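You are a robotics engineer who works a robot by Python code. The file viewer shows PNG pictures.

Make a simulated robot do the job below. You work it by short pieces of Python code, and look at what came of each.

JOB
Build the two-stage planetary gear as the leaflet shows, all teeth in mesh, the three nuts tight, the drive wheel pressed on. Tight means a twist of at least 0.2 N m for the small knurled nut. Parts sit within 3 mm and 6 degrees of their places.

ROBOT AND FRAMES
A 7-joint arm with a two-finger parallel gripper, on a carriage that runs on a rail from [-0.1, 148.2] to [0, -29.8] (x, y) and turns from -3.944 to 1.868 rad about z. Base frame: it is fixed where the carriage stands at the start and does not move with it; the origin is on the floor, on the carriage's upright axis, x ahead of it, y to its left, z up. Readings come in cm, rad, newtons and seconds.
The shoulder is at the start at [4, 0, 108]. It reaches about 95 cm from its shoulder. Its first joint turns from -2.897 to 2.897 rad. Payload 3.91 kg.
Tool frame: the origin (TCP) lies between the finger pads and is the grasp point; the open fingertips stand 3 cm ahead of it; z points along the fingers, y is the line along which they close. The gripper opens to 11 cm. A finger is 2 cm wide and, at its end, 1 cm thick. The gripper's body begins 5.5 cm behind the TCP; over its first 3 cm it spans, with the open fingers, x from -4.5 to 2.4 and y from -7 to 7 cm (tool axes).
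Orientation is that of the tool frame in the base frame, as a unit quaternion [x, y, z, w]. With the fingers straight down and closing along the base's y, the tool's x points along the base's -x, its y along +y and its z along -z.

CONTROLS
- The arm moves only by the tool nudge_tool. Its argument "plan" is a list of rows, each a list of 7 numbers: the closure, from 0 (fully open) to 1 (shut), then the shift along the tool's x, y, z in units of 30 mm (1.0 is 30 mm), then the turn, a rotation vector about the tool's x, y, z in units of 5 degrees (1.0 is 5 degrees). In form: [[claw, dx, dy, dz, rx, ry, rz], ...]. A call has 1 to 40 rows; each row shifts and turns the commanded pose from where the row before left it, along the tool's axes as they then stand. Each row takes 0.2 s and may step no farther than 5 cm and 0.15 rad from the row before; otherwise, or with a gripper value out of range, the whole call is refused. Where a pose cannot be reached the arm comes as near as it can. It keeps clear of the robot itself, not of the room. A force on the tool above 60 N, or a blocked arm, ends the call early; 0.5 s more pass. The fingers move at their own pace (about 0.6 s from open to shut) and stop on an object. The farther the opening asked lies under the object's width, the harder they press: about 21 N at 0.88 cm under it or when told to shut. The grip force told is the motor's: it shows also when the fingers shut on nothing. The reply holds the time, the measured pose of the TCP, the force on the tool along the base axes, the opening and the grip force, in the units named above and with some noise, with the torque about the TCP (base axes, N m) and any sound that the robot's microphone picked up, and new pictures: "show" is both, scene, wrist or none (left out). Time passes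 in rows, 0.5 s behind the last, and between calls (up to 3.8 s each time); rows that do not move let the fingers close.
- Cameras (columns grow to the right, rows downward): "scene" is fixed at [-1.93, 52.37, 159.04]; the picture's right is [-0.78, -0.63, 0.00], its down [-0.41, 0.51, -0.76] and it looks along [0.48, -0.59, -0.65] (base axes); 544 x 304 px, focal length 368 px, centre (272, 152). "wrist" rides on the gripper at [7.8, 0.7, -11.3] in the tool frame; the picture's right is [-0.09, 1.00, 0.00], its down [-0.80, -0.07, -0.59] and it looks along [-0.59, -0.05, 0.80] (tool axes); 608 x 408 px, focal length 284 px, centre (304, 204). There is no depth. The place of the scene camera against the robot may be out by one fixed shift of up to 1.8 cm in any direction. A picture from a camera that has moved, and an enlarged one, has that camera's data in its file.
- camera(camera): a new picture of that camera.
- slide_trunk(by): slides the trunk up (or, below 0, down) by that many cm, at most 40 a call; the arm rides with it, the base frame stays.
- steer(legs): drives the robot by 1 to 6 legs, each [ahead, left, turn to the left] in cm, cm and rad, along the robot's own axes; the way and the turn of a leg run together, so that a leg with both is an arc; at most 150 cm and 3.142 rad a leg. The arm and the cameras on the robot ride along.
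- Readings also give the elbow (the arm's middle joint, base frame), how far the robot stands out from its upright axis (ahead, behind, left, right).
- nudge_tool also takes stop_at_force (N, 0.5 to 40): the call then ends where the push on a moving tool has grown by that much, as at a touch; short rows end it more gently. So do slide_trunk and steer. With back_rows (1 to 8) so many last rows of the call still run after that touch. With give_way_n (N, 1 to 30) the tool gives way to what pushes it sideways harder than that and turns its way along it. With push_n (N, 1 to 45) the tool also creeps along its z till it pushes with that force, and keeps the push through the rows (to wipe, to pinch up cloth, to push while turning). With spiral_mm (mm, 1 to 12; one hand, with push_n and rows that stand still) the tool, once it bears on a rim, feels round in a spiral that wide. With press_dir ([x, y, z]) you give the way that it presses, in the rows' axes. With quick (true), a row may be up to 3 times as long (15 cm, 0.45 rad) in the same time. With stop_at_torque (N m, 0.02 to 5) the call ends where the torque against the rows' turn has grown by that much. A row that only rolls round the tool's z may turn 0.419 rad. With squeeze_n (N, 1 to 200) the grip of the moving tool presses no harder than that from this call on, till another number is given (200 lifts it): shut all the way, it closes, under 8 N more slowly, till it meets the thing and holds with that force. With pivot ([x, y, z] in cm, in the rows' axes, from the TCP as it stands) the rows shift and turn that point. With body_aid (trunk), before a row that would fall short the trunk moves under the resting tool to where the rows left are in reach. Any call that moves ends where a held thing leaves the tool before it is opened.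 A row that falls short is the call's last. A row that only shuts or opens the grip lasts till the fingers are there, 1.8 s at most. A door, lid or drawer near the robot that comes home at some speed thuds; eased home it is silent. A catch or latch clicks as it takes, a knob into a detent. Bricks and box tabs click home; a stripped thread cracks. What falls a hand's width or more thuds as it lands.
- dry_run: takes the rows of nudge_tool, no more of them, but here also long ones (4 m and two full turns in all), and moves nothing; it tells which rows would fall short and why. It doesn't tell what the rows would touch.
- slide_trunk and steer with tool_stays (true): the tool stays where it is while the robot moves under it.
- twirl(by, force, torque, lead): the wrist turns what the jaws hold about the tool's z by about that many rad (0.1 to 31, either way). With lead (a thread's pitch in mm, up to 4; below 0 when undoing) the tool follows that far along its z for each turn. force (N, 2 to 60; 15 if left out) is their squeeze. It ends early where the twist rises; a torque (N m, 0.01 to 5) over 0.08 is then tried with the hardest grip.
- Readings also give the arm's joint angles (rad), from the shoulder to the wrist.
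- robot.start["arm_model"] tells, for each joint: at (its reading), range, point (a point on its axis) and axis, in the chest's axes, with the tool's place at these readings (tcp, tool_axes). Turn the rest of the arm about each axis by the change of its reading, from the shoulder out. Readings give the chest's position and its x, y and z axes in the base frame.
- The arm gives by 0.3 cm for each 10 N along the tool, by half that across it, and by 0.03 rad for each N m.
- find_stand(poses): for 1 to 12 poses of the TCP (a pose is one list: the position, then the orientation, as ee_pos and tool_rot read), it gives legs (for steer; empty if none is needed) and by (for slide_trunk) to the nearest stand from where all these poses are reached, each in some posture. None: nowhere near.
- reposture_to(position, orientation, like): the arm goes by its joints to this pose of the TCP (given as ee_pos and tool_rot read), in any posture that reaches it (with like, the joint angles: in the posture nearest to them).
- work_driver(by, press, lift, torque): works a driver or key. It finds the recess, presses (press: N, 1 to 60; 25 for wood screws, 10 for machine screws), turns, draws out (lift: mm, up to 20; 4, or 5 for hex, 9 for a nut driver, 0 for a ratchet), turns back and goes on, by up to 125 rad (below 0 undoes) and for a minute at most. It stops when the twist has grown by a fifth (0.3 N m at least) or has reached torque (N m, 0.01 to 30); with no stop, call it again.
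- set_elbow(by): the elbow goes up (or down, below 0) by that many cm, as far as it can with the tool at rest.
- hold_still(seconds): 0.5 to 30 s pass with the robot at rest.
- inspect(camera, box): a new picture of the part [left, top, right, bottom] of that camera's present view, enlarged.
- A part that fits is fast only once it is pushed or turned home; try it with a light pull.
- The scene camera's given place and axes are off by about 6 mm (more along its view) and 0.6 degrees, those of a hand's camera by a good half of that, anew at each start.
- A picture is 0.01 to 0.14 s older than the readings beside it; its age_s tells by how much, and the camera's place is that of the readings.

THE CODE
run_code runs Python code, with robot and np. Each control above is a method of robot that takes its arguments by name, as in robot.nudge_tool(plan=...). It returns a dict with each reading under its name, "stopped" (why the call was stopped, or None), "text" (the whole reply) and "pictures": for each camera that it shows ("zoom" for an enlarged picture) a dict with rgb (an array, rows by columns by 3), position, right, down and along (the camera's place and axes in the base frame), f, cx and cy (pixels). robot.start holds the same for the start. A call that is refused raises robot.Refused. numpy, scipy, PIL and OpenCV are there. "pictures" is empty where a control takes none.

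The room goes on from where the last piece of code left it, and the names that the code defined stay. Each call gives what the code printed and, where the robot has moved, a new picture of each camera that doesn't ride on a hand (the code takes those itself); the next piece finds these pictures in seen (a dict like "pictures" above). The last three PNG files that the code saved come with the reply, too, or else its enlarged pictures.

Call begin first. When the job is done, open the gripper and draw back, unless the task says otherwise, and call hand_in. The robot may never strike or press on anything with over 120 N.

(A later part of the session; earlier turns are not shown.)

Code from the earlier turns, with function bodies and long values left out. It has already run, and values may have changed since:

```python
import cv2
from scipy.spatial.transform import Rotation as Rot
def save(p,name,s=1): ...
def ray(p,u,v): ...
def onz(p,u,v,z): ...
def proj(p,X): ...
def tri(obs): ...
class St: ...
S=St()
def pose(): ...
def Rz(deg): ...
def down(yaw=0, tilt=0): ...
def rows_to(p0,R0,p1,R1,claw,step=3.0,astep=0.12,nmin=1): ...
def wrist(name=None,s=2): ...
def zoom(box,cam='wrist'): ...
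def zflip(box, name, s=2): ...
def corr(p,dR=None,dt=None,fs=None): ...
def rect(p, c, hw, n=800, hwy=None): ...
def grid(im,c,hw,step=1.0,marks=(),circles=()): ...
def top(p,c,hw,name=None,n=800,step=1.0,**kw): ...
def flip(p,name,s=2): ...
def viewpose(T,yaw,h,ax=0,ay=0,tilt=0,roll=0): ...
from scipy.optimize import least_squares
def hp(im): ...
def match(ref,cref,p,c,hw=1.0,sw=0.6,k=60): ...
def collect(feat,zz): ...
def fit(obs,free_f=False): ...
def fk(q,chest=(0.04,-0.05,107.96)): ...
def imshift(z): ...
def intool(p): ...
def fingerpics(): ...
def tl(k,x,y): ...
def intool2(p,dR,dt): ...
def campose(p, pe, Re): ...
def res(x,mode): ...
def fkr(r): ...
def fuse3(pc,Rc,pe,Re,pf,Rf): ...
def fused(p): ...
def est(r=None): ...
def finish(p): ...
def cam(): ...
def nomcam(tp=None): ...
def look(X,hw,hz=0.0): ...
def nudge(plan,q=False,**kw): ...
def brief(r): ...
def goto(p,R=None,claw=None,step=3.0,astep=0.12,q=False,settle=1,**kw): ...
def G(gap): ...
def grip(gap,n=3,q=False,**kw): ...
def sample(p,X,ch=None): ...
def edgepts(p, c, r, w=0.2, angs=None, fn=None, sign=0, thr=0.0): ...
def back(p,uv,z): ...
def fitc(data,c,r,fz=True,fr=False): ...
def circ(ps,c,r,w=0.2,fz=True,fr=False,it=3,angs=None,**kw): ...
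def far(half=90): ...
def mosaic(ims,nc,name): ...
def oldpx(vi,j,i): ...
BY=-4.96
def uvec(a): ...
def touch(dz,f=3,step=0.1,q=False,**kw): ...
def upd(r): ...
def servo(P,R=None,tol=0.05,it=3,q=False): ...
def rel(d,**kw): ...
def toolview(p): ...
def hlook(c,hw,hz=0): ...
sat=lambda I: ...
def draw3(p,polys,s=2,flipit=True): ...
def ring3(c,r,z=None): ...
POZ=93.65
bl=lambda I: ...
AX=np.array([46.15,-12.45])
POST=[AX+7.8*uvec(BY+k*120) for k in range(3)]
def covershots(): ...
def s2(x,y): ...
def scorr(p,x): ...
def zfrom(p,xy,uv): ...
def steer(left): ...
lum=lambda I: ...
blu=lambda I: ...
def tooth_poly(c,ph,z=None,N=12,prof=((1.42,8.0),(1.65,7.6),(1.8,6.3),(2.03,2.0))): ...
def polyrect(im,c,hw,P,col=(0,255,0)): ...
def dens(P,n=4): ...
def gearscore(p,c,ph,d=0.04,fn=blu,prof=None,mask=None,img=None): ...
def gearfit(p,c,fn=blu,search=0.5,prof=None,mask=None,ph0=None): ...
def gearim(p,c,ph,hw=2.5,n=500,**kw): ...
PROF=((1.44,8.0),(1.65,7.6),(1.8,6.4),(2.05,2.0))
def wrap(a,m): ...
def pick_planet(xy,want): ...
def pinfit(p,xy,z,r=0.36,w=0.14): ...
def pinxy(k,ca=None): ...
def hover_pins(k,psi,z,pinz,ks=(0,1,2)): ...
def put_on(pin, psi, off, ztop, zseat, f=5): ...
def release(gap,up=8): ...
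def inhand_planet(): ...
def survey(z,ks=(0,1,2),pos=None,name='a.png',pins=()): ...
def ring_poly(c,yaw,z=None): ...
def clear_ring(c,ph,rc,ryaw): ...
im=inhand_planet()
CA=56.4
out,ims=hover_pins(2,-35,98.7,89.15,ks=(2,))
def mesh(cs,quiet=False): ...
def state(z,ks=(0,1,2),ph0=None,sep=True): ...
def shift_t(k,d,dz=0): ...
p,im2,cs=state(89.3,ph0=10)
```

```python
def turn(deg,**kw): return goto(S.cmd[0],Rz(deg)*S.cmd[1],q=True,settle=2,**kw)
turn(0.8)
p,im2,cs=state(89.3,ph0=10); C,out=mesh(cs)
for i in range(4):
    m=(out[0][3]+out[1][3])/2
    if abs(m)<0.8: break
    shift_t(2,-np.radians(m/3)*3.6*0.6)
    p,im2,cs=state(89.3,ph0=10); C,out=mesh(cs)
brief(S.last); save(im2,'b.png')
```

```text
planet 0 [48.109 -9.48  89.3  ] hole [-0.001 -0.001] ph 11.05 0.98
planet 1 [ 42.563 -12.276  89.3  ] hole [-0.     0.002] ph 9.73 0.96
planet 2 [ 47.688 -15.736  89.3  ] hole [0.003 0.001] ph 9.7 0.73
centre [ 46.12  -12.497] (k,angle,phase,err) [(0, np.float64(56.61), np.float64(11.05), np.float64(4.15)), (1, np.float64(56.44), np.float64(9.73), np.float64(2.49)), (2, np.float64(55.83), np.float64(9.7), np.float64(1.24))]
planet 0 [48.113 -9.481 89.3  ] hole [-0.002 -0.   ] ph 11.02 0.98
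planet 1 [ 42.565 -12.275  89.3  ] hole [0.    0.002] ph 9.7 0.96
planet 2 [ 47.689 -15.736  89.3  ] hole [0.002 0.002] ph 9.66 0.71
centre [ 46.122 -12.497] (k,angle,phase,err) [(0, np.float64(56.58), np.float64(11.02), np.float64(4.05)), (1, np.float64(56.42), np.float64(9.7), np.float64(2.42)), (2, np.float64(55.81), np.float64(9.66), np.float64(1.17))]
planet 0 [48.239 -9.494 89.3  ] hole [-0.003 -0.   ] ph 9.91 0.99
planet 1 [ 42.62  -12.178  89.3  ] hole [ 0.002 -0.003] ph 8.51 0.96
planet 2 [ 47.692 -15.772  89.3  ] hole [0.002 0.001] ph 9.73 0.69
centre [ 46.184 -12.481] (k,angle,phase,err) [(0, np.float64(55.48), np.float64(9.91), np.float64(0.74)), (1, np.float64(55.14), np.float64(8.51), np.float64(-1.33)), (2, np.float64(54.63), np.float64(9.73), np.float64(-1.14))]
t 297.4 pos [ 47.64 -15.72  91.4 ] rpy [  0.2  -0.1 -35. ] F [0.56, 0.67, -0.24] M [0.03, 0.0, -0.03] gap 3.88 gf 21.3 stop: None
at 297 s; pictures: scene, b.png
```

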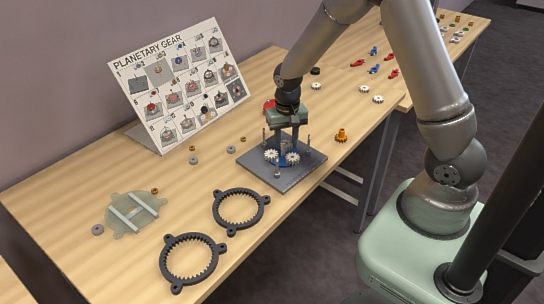

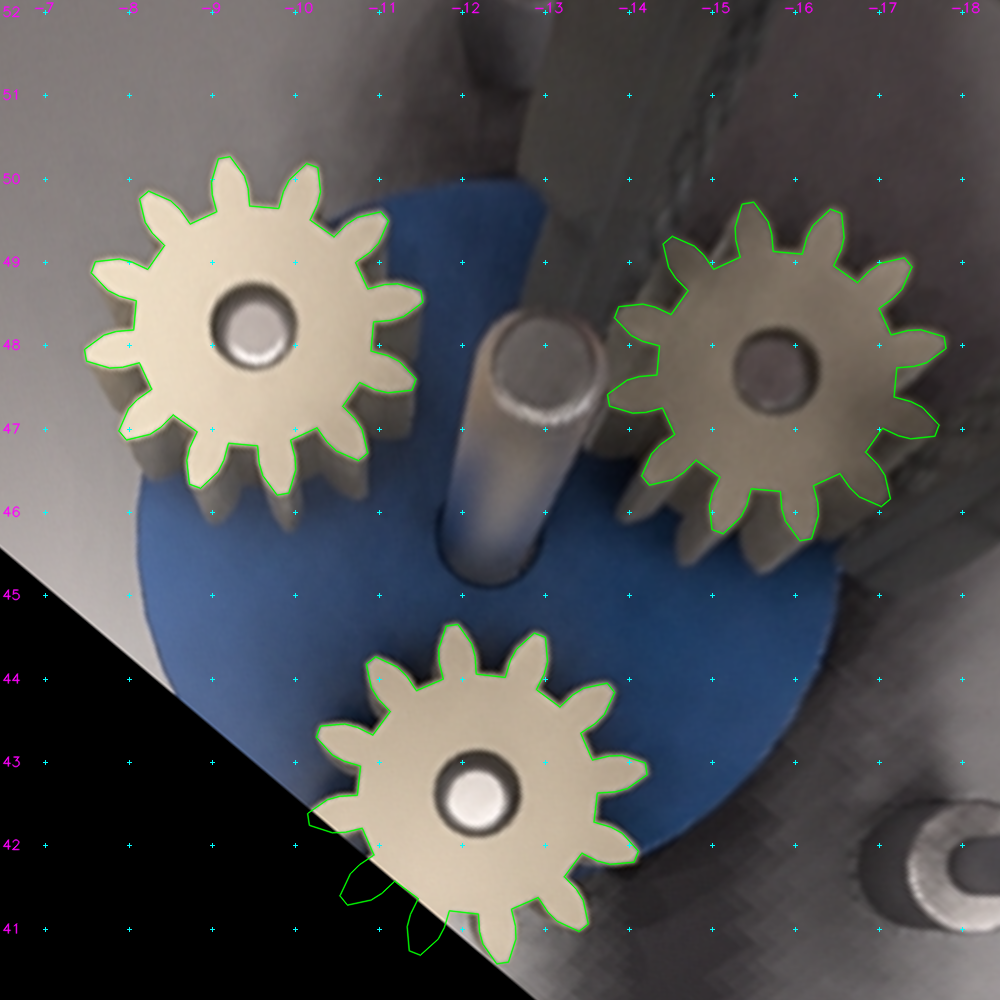

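```python
turn(0.5)
release(4.7)
CA=55.1
goto([AX[0]+0.5,AX[1],101],down(0),claw=0,q=True)
p,im2,cs=state(89.3,ph0=10); C,out=mesh(cs)
def postview(z=POZ,hw=0.8,n=400,ks=(0,1,2)):
    ims=[];res=[]
    for k in ks:
        pp=look([*POST[k],z],1); c,r_,qq=circ(pp,[*POST[k],z],0.3,w=0.15,it=3,fr=True); res.append((pp,c))
        print('post',k,np.round(c[:2],3),np.round(c[:2]-POST[k],3),round(qq,2))
        ims.append(top(pp,[*POST[k],z],hw,n=n,step=.25,circles=[(c[0],c[1],r_)]))
    return ims,res
ims,pv1=postview()
goto([AX[0]-4,AX[1],102],down(0),claw=0,q=True)
ims2,pv2=postview()
save(im2,'b.png'); mosaic(ims+ims2,3,'a.png')
```

```text
planet 0 [48.147 -9.546 89.3  ] hole [0.001 0.002] ph 9.62 0.97
planet 1 [ 42.54  -12.209  89.3  ] hole [0.001 0.007] ph 8.27 0.96
planet 2 [ 47.578 -15.792  89.3  ] hole [0.003 0.003] ph 10.33 0.98
centre [ 46.088 -12.516] (k,angle,phase,err) [(0, np.float64(55.27), np.float64(9.62), np.float64(0.05)), (1, np.float64(55.06), np.float64(8.27), np.float64(-1.73)), (2, np.float64(54.45), np.float64(10.33), np.float64(-0.9))]
post 0 [ 53.843 -13.1  ] [-0.078  0.024] 0.99
post 1 [42.776 -5.439] [-0.073 -0.056] 1.0
post 2 [ 41.679 -18.864] [-0.002 -0.022] 1.0
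post 0 [ 53.809 -13.081] [-0.112  0.044] 0.63
post 1 [42.863 -5.414] [ 0.015 -0.031] 1.0
post 2 [ 41.763 -18.866] [ 0.082 -0.024] 0.97
at 304 s; pictures: scene, b.png, a.png
```

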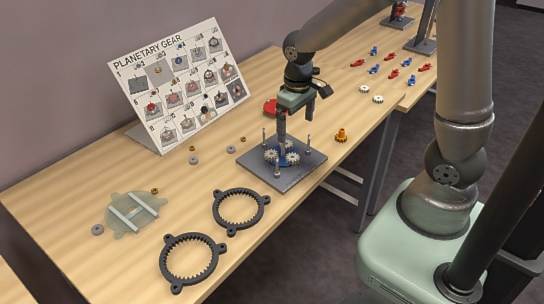

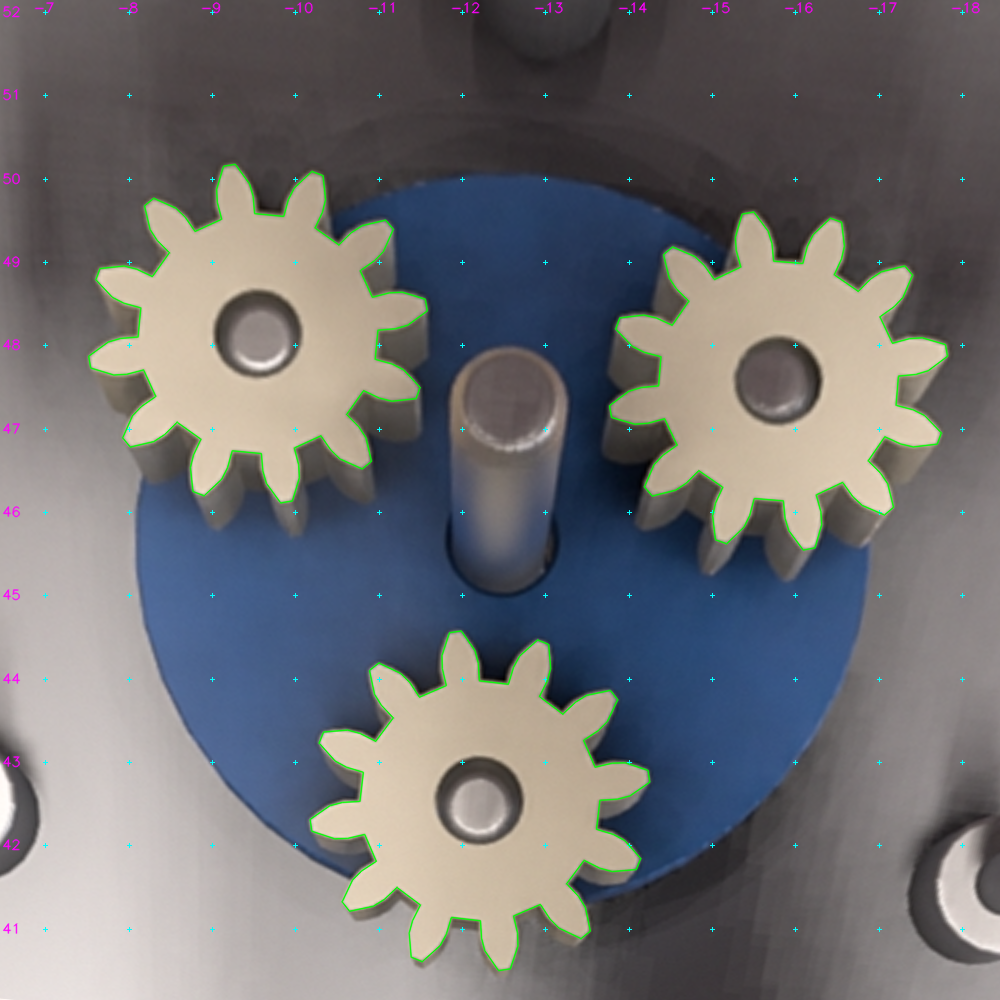

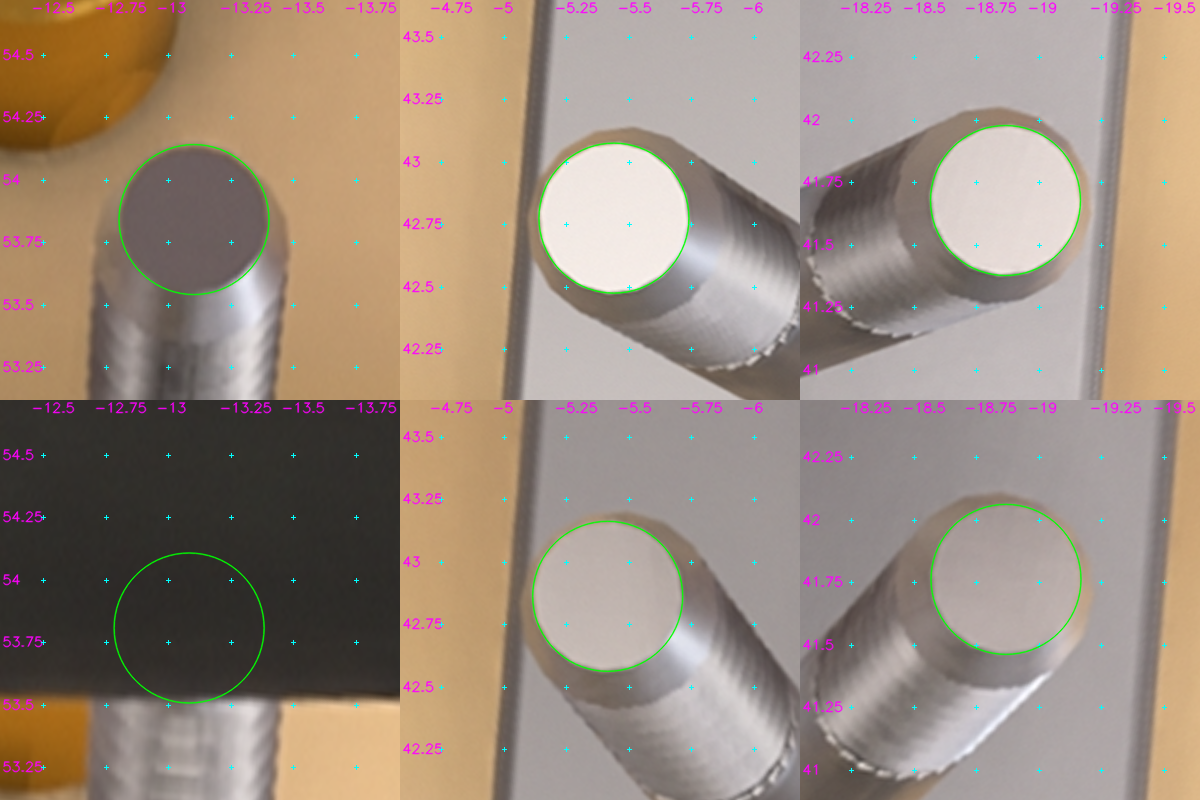

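```python
BY=-4.67; AX=np.array([46.14,-12.46]); POST=[AX+7.8*uvec(BY+k*120) for k in range(3)]
print([round(clear_ring(cs[k][0],cs[k][1],np.array([46.10,-12.468]),BY),3) for k in range(3)])
def ringpose(c0,yaw0,z,ks=(0,1,2),r=0.44):
    H=[];ims=[]
    for k in ks:
        h=np.r_[np.array(c0)+7.8*uvec(yaw0+120*k),z]; pp=look(h,1.3)
        c,r_,qq=circ(pp,h,r,w=0.3,it=4,fr=True); H.append(c[:2]); print('hole',k,np.round(c,3),round(qq,2))
        ims.append(top(pp,h,1.3,n=400,step=.5,circles=[(c[0],c[1],r_)]))
    H=np.array(H); C=H.mean(0)
    yaw=np.mean([wrap(np.degrees(np.arctan2(*(h-C)[::-1]))-120*k,360) for k,h in zip(ks,H)])
    print('centre',np.round(C,3),'yaw',round(yaw,2),'R',np.round(np.linalg.norm(H-C,axis=1),3))
    return C,yaw,ims
goto([46,9.2,102],down(0),claw=G(7),q=True); goto([46,9.2,96],q=True)
C,yaw,ims=ringpose((43.97,9.17),-0.1,86.2); mosaic(ims,3,'a.png')
```

```text
[0.045, 0.056, -0.019]
hole 0 [51.872  9.19  86.2  ] 0.98
hole 1 [40.061 15.984 86.2  ] 0.85
hole 2 [40.075  2.37  86.2  ] 0.74
centre [44.003  9.181] yaw 0.06 R [7.87  7.862 7.863]
at 307 s; pictures: scene, a.png
```

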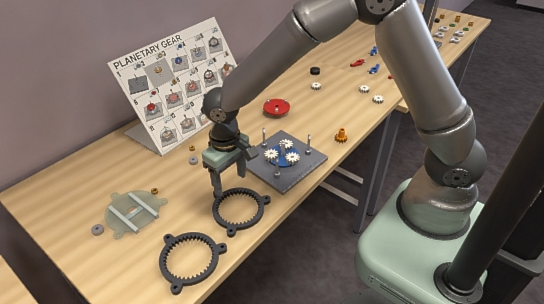

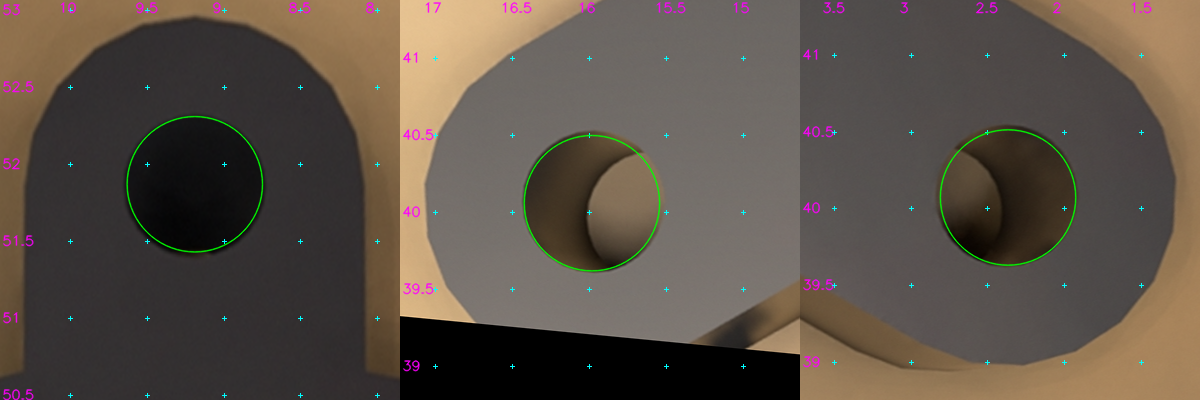

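```python
def ring_poly(c,yaw,z=None):
    P=[]
    for k in range(36):
        a=yaw+10*k
        P+=[(5.72,a-3.88),(5.15,a-0.97),(5.15,a+0.97),(5.72,a+3.88)]
    P.append(P[0])
    return np.array([[c[0]+r*np.cos(np.radians(a)),c[1]+r*np.sin(np.radians(a)),c[2] if z is None else z] for r,a in P])
for e in (0,1,2): print(e,round(clear_ring(np.array([3.6,0]),15+e,np.zeros(2),0),3))
POZ=93.6; AXZ=92.5
def refpose(p_list):
    # p_list: (picture, measured point, model point); returns a function that corrects any picture of this same arm pose
    uvs=[(pp,proj(pp,c),np.array(X)) for pp,c,X in p_list]
    o=uvs[0][0]['position']
    def app(pp,x):
        q=dict(pp); R=Rot.from_rotvec(x[:3]); q['position']=pp['position']+x[3:]
        for k in('right','down','along'): q[k]=R.apply(pp[k])
        return q
    def f(x):
        out=[]
        for pp,uv,X in uvs:
            q=app(pp,x); out+=list((proj(q,X)-uv)/q['f']*np.linalg.norm(X-o)/0.01)
        return np.r_[out,x[:3]/[0.0015,0.0015,0.004],x[3:]/0.1]
    s=least_squares(f,np.zeros(6))
    return (lambda pp:app(pp,s.x)),s
def refs(ks=(1,2),axle=True,show=None):
    L=[]
    for k in ks:
        X=np.r_[POST[k],POZ]; pp=look(X,1); c,r_,qq=circ(pp,X,0.3,w=0.2,it=4,fr=True)
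        if qq>0.8: L.append((pp,c,X))
        else: print('post',k,'poor',qq)
        if show is not None: show.append(top(pp,X,.8,n=400,step=.25,circles=[(c[0],c[1],r_)]))
    if axle:
        X=np.r_[AX,AXZ]; pp=look(X,1); c,r_,qq=circ(pp,X,0.45,w=0.12,it=3,fr=True)
        if show is not None: show.append(top(pp,X,.8,n=400,step=.25,circles=[(c[0],c[1],r_)]))
    fix,s=refpose(L)
    print('pose fix',np.round(np.degrees(s.x[:3]),2),np.round(s.x[3:],3),'res',np.round(np.abs(s.fun[:-6]).max()*0.01,3))
    return fix,s.x
def relstate(z,ph0=None,ks=(1,2),show=None):
    fix,x=refs(ks,False,show); cs={}
    p=fix(look([*AX,z],6)); im=top(p,[*AX,z],6,n=1000); polyrect(im,AX,6,ring_poly([*AX,z],BY),(255,255,0))
    for k in range(3):
        pp=fix(look([*pinxy(k),z],2.4))
        def mask(X):
            uv=proj(pp,X); return (uv[:,0]>3)&(uv[:,0]<604)&(uv[:,1]>3)&(uv[:,1]<404)
        c,ph,sc_=gearfit(pp,[*pinxy(k),z],prof=PROF,search=0.2,ph0=ph0,mask=mask)
        cs[k]=(c,ph); polyrect(im,AX,6,tooth_poly(c,ph,prof=PROF))
        d=c[:2]-AX; a=np.degrees(np.arctan2(d[1],d[0])); e=wrap(ph-(BY+15)+2*(a-BY),30)
        print(' planet %d r %.3f ang %.2f ph %.2f err %.2f clear %.3f score %.2f'%(k,np.linalg.norm(d),a%120,ph,e,clear_ring(c,ph,AX,BY),sc_))
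        cs[k]=(c,ph,e,a)
    print(' centre off',np.round(np.mean([cs[k][0][:2] for k in cs],0)-AX,3))
    return cs,im
goto([46,9.2,101],q=True)
tp=AX-0.6*uvec(BY)
goto([*tp,101],down(BY),claw=G(10.4),q=True)
servo([*tp,93.2],down(BY))
sh=[]; cs,im=relstate(89.3,10,show=sh); save(im,'a.png'); mosaic(sh,2,'b.png')
```

```text
0 0.05
1 0.021
2 -0.008
t 312.8 pos [ 45.49 -12.4   93.22] rpy [-0.1 -0.4 -4.3] F [-1.0, -0.8, -0.5] M [-0.02, 0.01, 0.01] gap 10.37 gf 0.0 stop: None
pose fix [ 0.    0.   -0.05] [-0.018  0.005 -0.003] res 0.0
 planet 0 r 3.556 ang 55.24 ph 9.61 err -0.91 clear 0.037 score 0.75
 planet 1 r 3.590 ang 55.76 ph 8.32 err -1.15 clear 0.020 score 0.95
 planet 2 r 3.632 ang 53.73 ph 10.26 err -3.27 clear -0.058 score 0.81
 centre off [-0.031 -0.046]
at 313 s; pictures: scene, a.png, b.png
```

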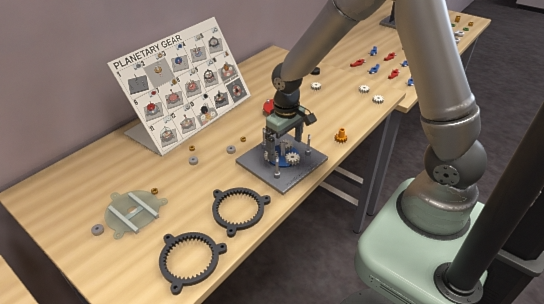

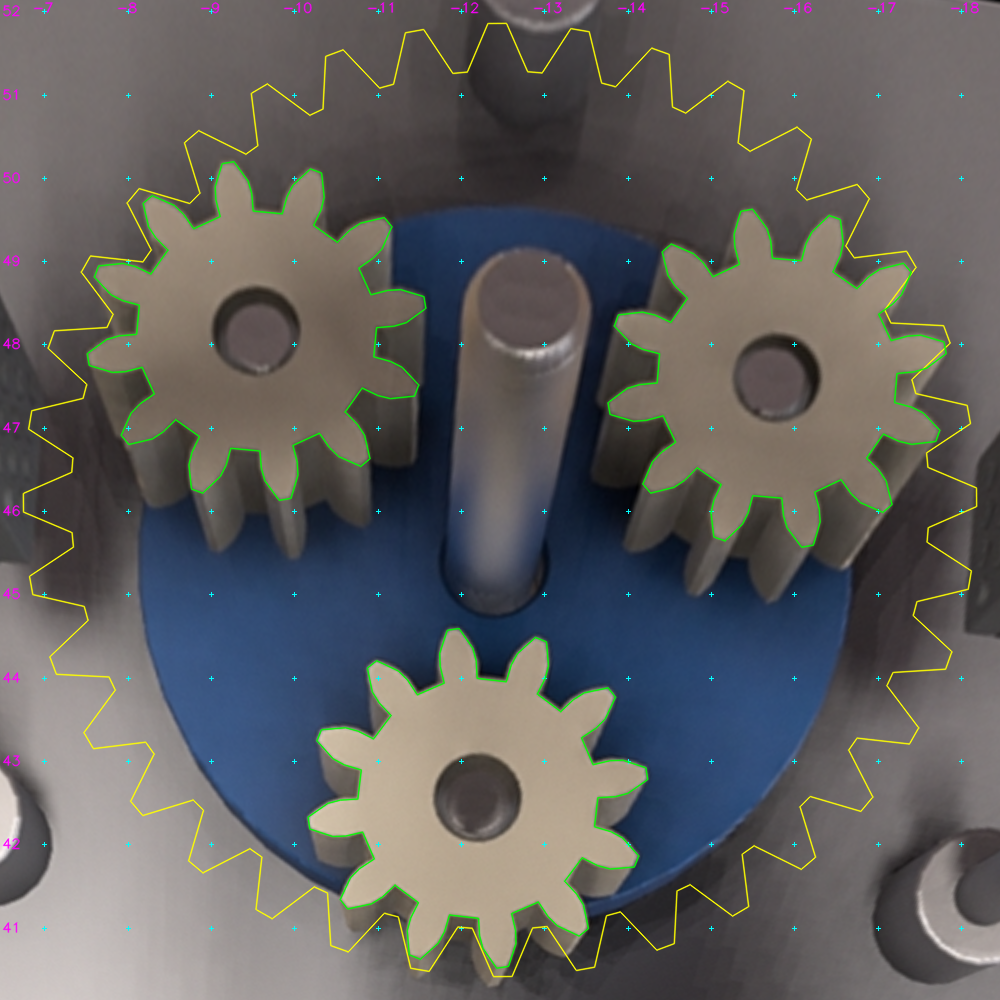

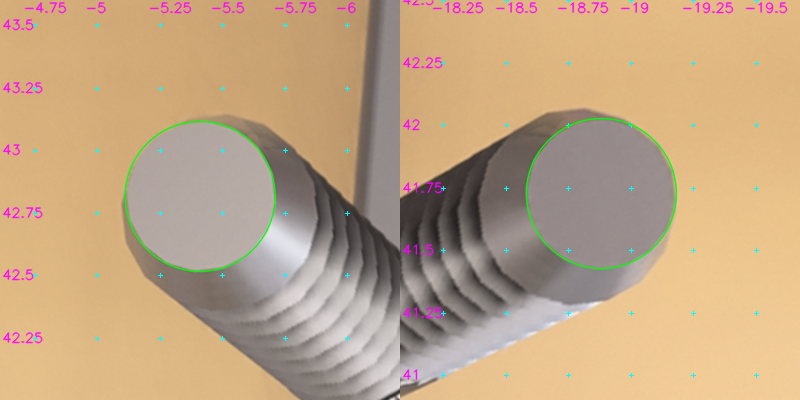

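```python
r=touch(2.9,2.5,0.15)
cs,im=relstate(89.3,10)
assert not r['stopped']
r=nudge([[1,0,0,0,0,0,0]]*8,squeeze_n=6)
cs,im=relstate(89.3,10); save(im,'a.png')
```

```text
t 317.1 pos [ 45.54 -12.37  90.33] rpy [-0.1 -0.4 -4.3] F [0.3, 0.5, 0.3] M [0.01, -0.01, 0.01] gap 10.37 gf 0.0 stop: None
pose fix [-0.01  0.01 -0.07] [-0.082 -0.052 -0.022] res 0.0
 planet 0 r 3.560 ang 55.12 ph 9.64 err -1.11 clear 0.030 score 0.57
 planet 1 r 3.586 ang 55.70 ph 8.32 err -1.27 clear 0.018 score 0.96
 planet 2 r 3.636 ang 53.91 ph 10.25 err -2.92 clear -0.049 score 0.64
 centre off [-0.022 -0.045]
t 319.7 pos [ 45.53 -12.37  90.33] rpy [-0.1 -0.4 -4.3] F [-0.08, 0.11, -0.08] M [0.0, 0.0, 0.03] gap 9.39 gf 4.6 stop: None
pose fix [-0.01  0.01 -0.04] [-0.086 -0.055 -0.021] res 0.0
 planet 0 r 3.569 ang 55.19 ph 9.65 err -0.95 clear 0.032 score 0.56
 planet 1 r 3.587 ang 55.68 ph 8.34 err -1.30 clear 0.017 score 0.95
 planet 2 r 3.636 ang 53.84 ph 10.32 err -3.00 clear -0.051 score 0.65
 centre off [-0.023 -0.042]
at 320 s; pictures: scene, a.png
```

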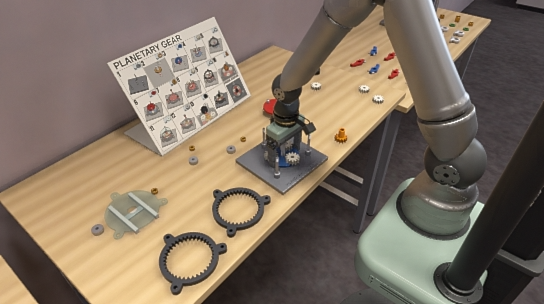

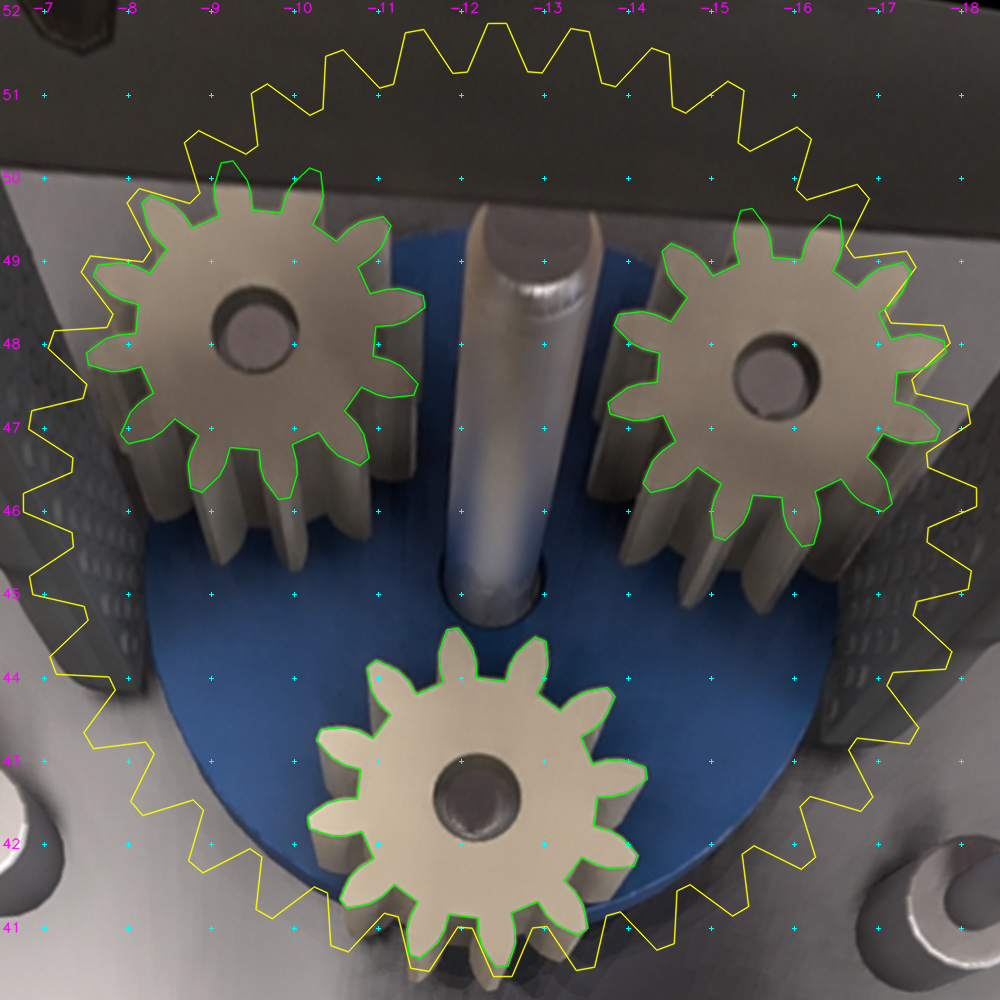

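```python
goto(S.cmd[0]+[0.02,0.04,0],Rz(0.6)*S.cmd[1],q=True,settle=2)
cs,im=relstate(89.3,10); brief(S.last); save(im,'a.png')
```

```text
pose fix [ 0.01  0.01 -0.04] [-0.059  0.018 -0.003] res 0.001
 planet 0 r 3.595 ang 55.56 ph 10.21 err 0.35 clear 0.041 score 0.53
 planet 1 r 3.575 ang 56.04 ph 8.84 err -0.06 clear 0.057 score 0.93
 planet 2 r 3.648 ang 54.67 ph 10.76 err -0.88 clear 0.004 score 0.64
 centre off [-0.004 -0.035]
t 320.4 pos [ 45.51 -12.43  90.33] rpy [-0.1 -0.4 -3.8] F [-0.08, -0.05, -0.02] M [0.0, 0.03, -0.02] gap 9.39 gf 4.0 stop: None
at 320 s; pictures: scene, a.png
```

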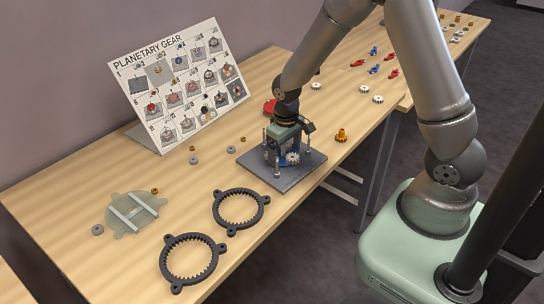

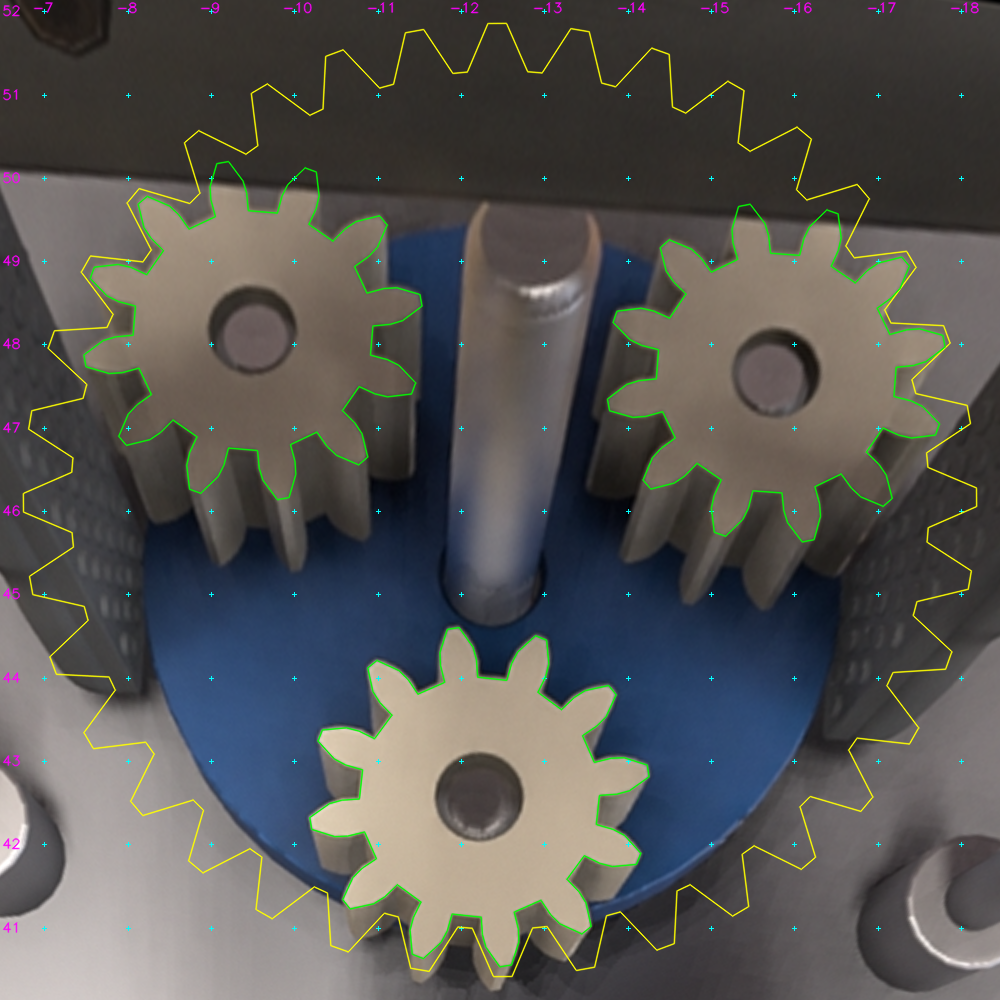

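```python
goto(S.cmd[0]+[0.0,0.03,0],Rz(0.15)*S.cmd[1],q=True,settle=2)
cs,im=relstate(89.3,10)
if min(clear_ring(cs[k][0],cs[k][1],AX,BY) for k in cs)>0.005:
    r=nudge([[G(10.4),0,0,0,0,0,0]]*4,squeeze_n=200)
    rel([0,0,3],step=0.5,q=True)
    cs,im=relstate(89.3,10)
save(im,'a.png')
```

```text
pose fix [-0.    0.01  0.03] [-0.056 -0.003 -0.007] res 0.0
 planet 0 r 3.596 ang 55.42 ph 10.17 err 0.02 clear 0.050 score 0.55
 planet 1 r 3.571 ang 56.10 ph 8.89 err 0.10 clear 0.056 score 0.95
 planet 2 r 3.652 ang 54.75 ph 10.76 err -0.72 clear 0.007 score 0.62
 centre off [ 0.002 -0.037]
t 322.3 pos [ 45.54 -12.33  90.33] rpy [-0.1 -0.3 -3.8] F [-0.03, 0.15, -0.51] M [0.01, -0.02, 0.03] gap 10.37 gf 0.0 stop: None
pose fix [-0.01  0.01 -0.  ] [-0.046 -0.049 -0.043] res 0.0
 planet 0 r 3.592 ang 55.78 ph 10.28 err 0.85 clear 0.027 score 0.77
 planet 1 r 3.571 ang 56.09 ph 8.99 err 0.18 clear 0.053 score 0.95
 planet 2 r 3.625 ang 54.76 ph 10.90 err -0.57 clear 0.025 score 0.83
 centre off [-0.008 -0.026]
at 324 s; pictures: scene, a.png
```

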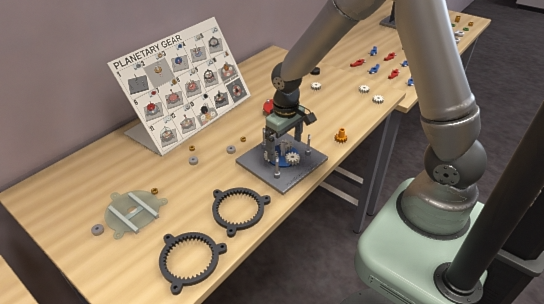

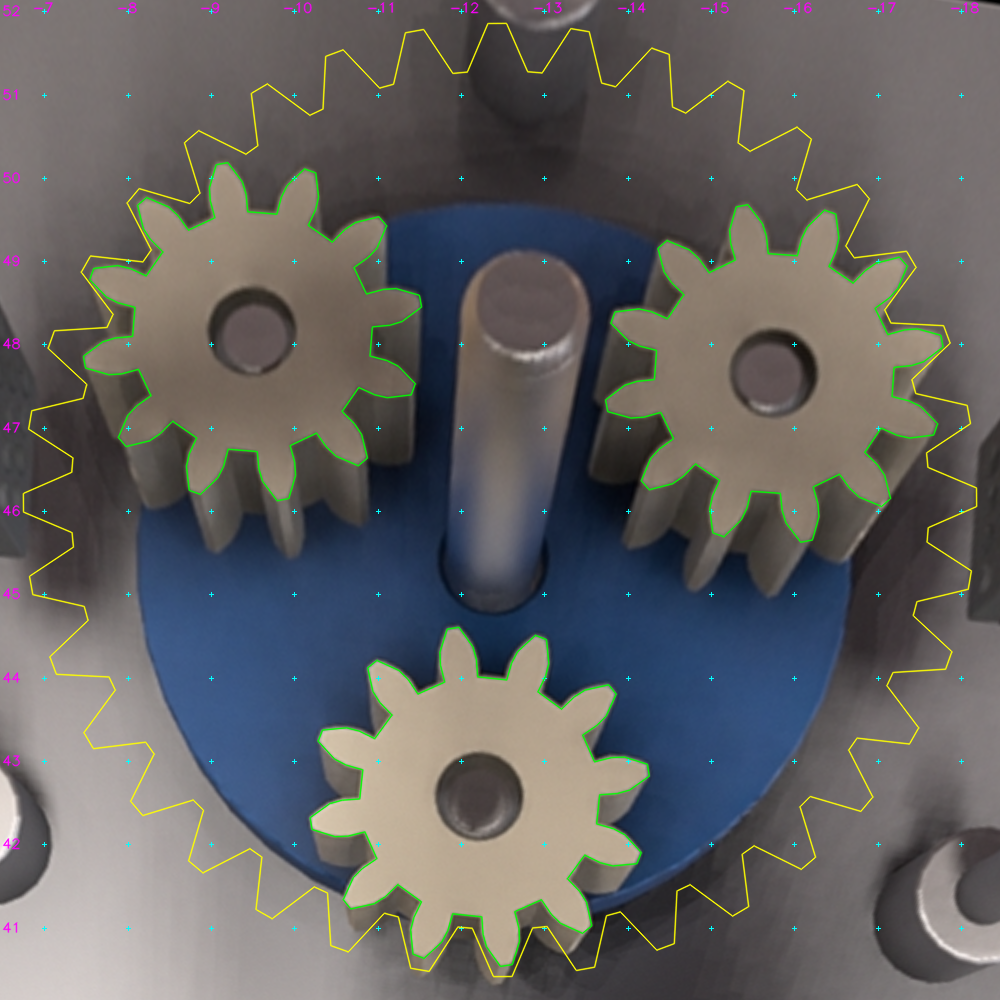

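```python
CS1=cs
def pick_ear(h,yaw,ztcp,q=False):
    goto([S.cmd[0][0],S.cmd[0][1],101],q=True)
    goto([h[0],h[1],101],down(yaw),claw=G(3.4),q=True)
    goto([h[0],h[1],ztcp+3],q=True)
    servo([h[0],h[1],ztcp+1.5],down(yaw))
    r=touch(1.5,3,0.12); assert not r['stopped']
    r=grip(0,4); return est()[0][2]
def ring_inhand(z):
    ht,_=hlook([0,0,z],1.4); c0,r_,qq=circ(ht,[0,0,z],0.455,w=0.3,it=4,fr=True); print('ear hole',np.round(c0,3),round(qq,2))
    im0=top(ht,c0,1.4,n=500,step=.5,circles=[(c0[0],c0[1],r_)])
    ht2,_=hlook([-4.3,0,z],7)
    c1,r1,qq=circ(ht2,[c0[0]-7.8,c0[1],z],6.64,w=0.25,it=4,angs=np.r_[14:84:2,-84:-14:2],fn=lum,sign=1); print('outer',np.round(c1,3),round(r1,3),round(qq,2))
    yaw=np.degrees(np.arctan2(*(c0-c1)[1::-1])); print('yaw in hand',round(yaw,2),'dist',round(np.linalg.norm(c0-c1),3))
    cc=[-4,0,z]; im=polyrect(top(ht2,cc,7,n=1000,circles=[(c1[0],c1[1],r1)]),cc,7,ring_poly(np.r_[c0[:2]-7.8*uvec(yaw),z],yaw),(255,255,0))
    return c0,yaw,im0,im
pz=pick_ear((51.80,9.195),0.06,88.3)
c0,yh,im0,im=ring_inhand(86.4-pz)
rel([0,0,1.5],step=0.15); rel([0,0,3],step=0.6)
c0,yh,im0,im=ring_inhand(86.4-pz); save(im0,'a.png'); save(im,'b.png')
```

```text
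t 331.2 pos [51.77  9.17 89.79] rpy [-0.3  0.2  0. ] F [0.7, -0.6, 0.1] M [-0.02, -0.01, 0.0] gap 3.37 gf 0.1 stop: None
t 334.2 pos [51.81  9.17 88.23] rpy [-0.3  0.1  0.1] F [-0.3, -0.7, 0.6] M [-0.02, -0.02, 0.01] gap 3.37 gf 0.1 stop: None
t 335.4 pos [51.82  9.16 88.22] rpy [-0.2  0.2  0.1] F [0.25, -0.11, 0.4] M [-0.19, 0.07, 0.03] gap 2.17 gf 21.0 stop: None
ear hole [-0.136 -0.004 -1.824] 0.98
outer [-7.86   0.07  -1.824] 6.614 1.0
yaw in hand -0.55 dist 7.725
t 337.8 pos [51.88  9.13 89.84] rpy [-0.3 -0.2  0. ] F [-0.4, 0.0, -1.2] M [0.01, -0.14, 0.02] gap 2.17 gf 21.2 stop: None
t 339.2 pos [51.79  9.17 92.78] rpy [-0.3 -0.2  0.1] F [0.1, -0.1, -1.9] M [0.03, -0.19, 0.0] gap 2.17 gf 21.0 stop: None
ear hole [-0.264 -0.006 -1.824] 0.84
outer [-8.406 -0.027 -1.824] 6.773 0.69
yaw in hand 0.15 dist 8.142
at 339 s; pictures: scene, a.png, b.png
```

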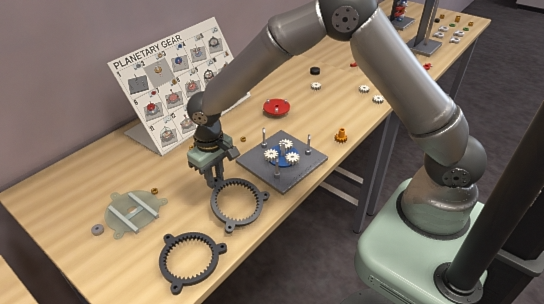

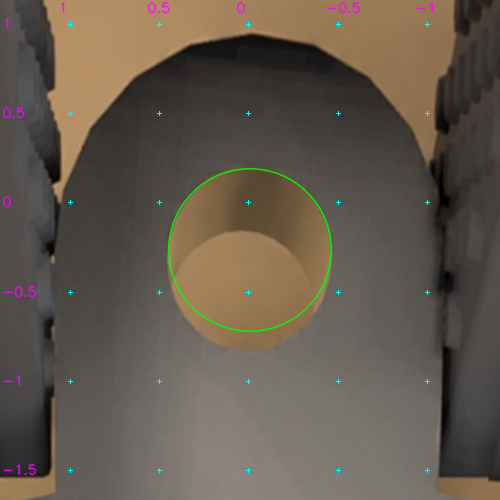

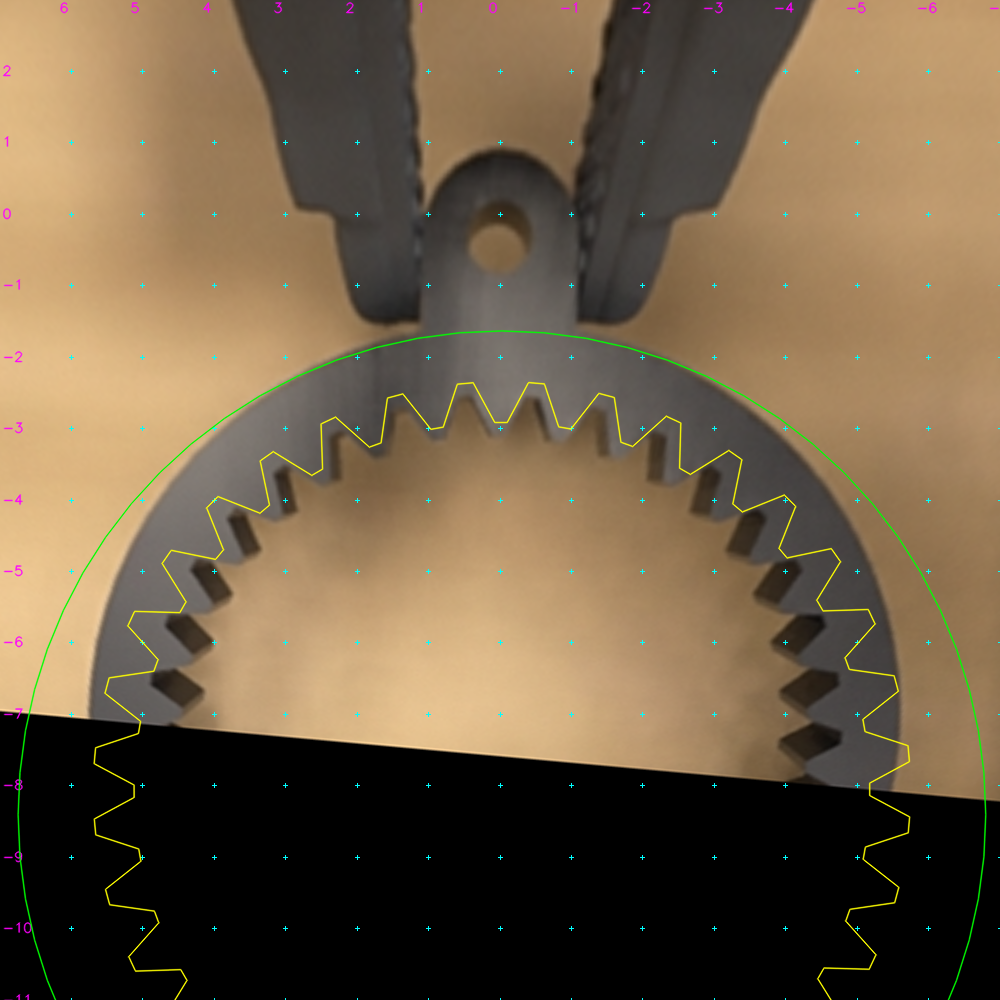

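```python
r=touch(4.45,6,0.15)
c0,yh,im0,im=ring_inhand(86.4-pz); save(im,'b.png')
```

```text
t 345.7 pos [51.87  9.15 88.26] rpy [-0.1  0.5 -0.1] F [-1.7, 0.0, -0.5] M [0.16, 0.08, 0.02] gap 2.17 gf 20.7 stop: None
ear hole [-1.460e-01  1.000e-03 -1.824e+00] 0.98
outer [-7.84   0.016 -1.824] 6.581 1.0
yaw in hand -0.12 dist 7.693
at 346 s; pictures: scene, b.png
```

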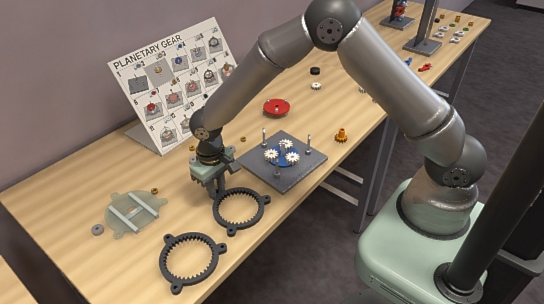

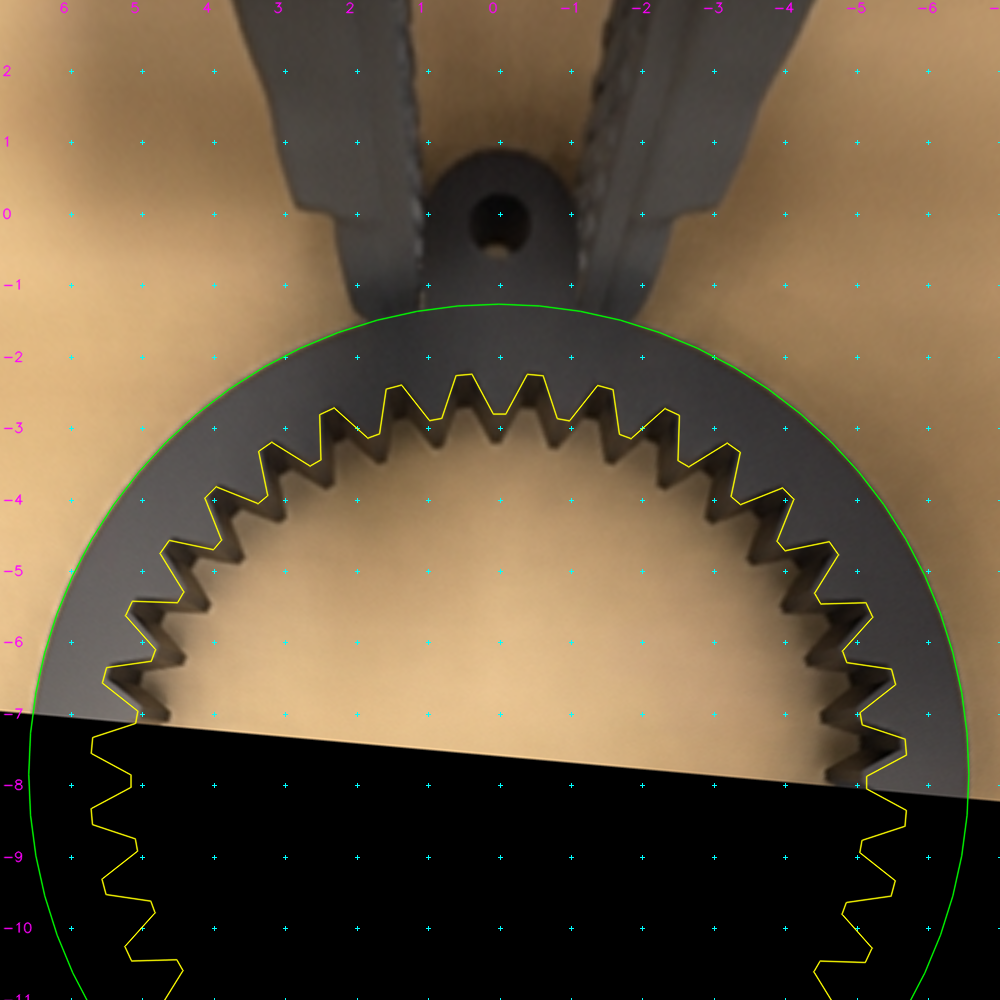

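```python
release(3.4,8)
goto([45.5,9.2,96],down(0),claw=G(7),q=True)
C,yaw,ims=ringpose((43.96,9.19),0,86.37,r=0.455)
def pick_radial(C,yaw,ztcp=88.3):
    a=yaw+120; t=C+6.98*uvec(a); psi=a-90
    goto([t[0],t[1],max(95,S.cmd[0][2])],down(psi),claw=G(4.9),q=True)
    servo([t[0],t[1],ztcp+2.5],down(psi),q=True)
    servo([t[0],t[1],ztcp+1.5],down(psi),tol=0.04)
    ht,hw_=hlook([0,0,86.37-est()[0][2]],3)
    return t,psi,hw_
t,psi,hw_=pick_radial(C,yaw)
ht=toolview(hw_); top(ht,[0,0,86.37-est()[0][2]],3.2,'a.png',n=800,step=.5)
```

```text
hole 0 [51.784  9.109 86.37 ] 1.0
hole 1 [40.117 15.879 86.37 ] 1.0
hole 2 [40.081  2.401 86.37 ] 1.0
centre [43.994  9.129] yaw -0.15 R [7.79  7.784 7.784]
t 356.2 pos [40.45 15.23 89.88] rpy [ 0.1 -0.1 29.9] F [-0.2, -0.2, 0.4] M [-0.05, 0.02, -0.02] gap 4.86 gf 0.0 stop: None
at 356 s; pictures: scene, a.png
```

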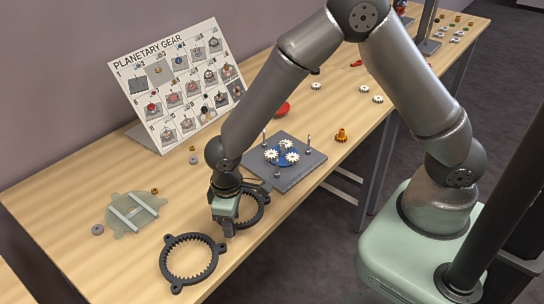

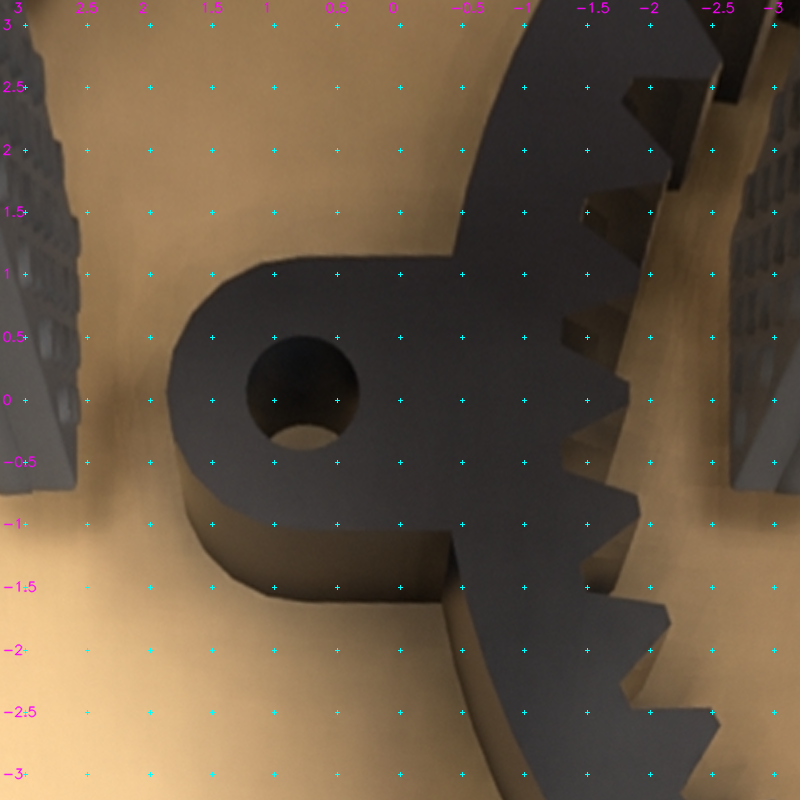

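```python
rel([0.03,0.0,0],q=True)
r=touch(1.55,3,0.12); assert not r['stopped']
r=grip(0,4); pz=est()[0][2]
def ring_inhand2(z,show=True):
    C=np.array([0,-6.98]); out=[];ims=[]
    for a in(90,210):
        h=np.r_[C+7.8*uvec(a),z]; ht,_=hlook(h,1.3); c,r_,qq=circ(ht,h,0.455,w=0.3,it=4,fr=False); out.append(c); print(' hole',a,np.round(c,3),'r',round(r_,3),round(qq,2))
        ims.append(top(ht,h,1.3,n=500,step=.5,circles=[(c[0],c[1],r_)]))
    d=out[0]-out[1]; print(' dist',round(np.linalg.norm(d),3),'(13.51) yaw',round(np.degrees(np.arctan2(d[1],d[0]))-60,2))
    return out,ims
o0,ims0=ring_inhand2(86.37-pz)
rel([0,0,1.2],step=0.15)
o1,ims1=ring_inhand2(86.37-pz)
r=upd(robot.hold_still(seconds=2)); brief(r)
o1,ims1=ring_inhand2(86.37-pz)
mosaic(ims0+ims1,2,'a.png')
z=zoom([190,150,300,260],'scene'); save(z,'s.png',2)
```

```text
t 359.6 pos [40.51 15.22 88.26] rpy [ 0.1 -0.  30. ] F [-0.1, 0.2, -0.4] M [0.03, 0.01, 0.0] gap 4.86 gf 0.1 stop: None
t 360.8 pos [40.55 15.16 88.26] rpy [ 0.1 -0.  29.9] F [-0.3, -0.03, 0.49] M [-0.07, -0.23, -0.01] gap 3.78 gf 20.6 stop: None
 hole 90 [-0.089  0.802 -1.895] r 0.454 0.98
 hole 210 [ -6.83  -10.864  -1.895] r 0.455 1.0
 dist 13.473 (13.51) yaw -0.02
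t 362.9 pos [40.43 15.23 89.44] rpy [ 0.1 -0.1 29.9] F [-0.2, -0.3, -1.8] M [0.1, 0.03, 0.0] gap 3.78 gf 20.6 stop: None
 hole 90 [-0.089  0.801 -1.895] r 0.454 0.98
 hole 210 [ -6.83  -10.863  -1.895] r 0.455 1.0
 dist 13.472 (13.51) yaw -0.02
t 364.9 pos [40.44 15.23 89.45] rpy [ 0.1 -0.1 29.9] F [-0.01, 0.1, -2.26] M [0.15, 0.08, -0.01] gap 3.78 gf 21.4 stop: None
 hole 90 [-0.089  0.802 -1.895] r 0.454 0.98
 hole 210 [ -6.83  -10.862  -1.895] r 0.455 1.0
 dist 13.471 (13.51) yaw -0.02
at 365 s; pictures: scene, a.png, s.png
```

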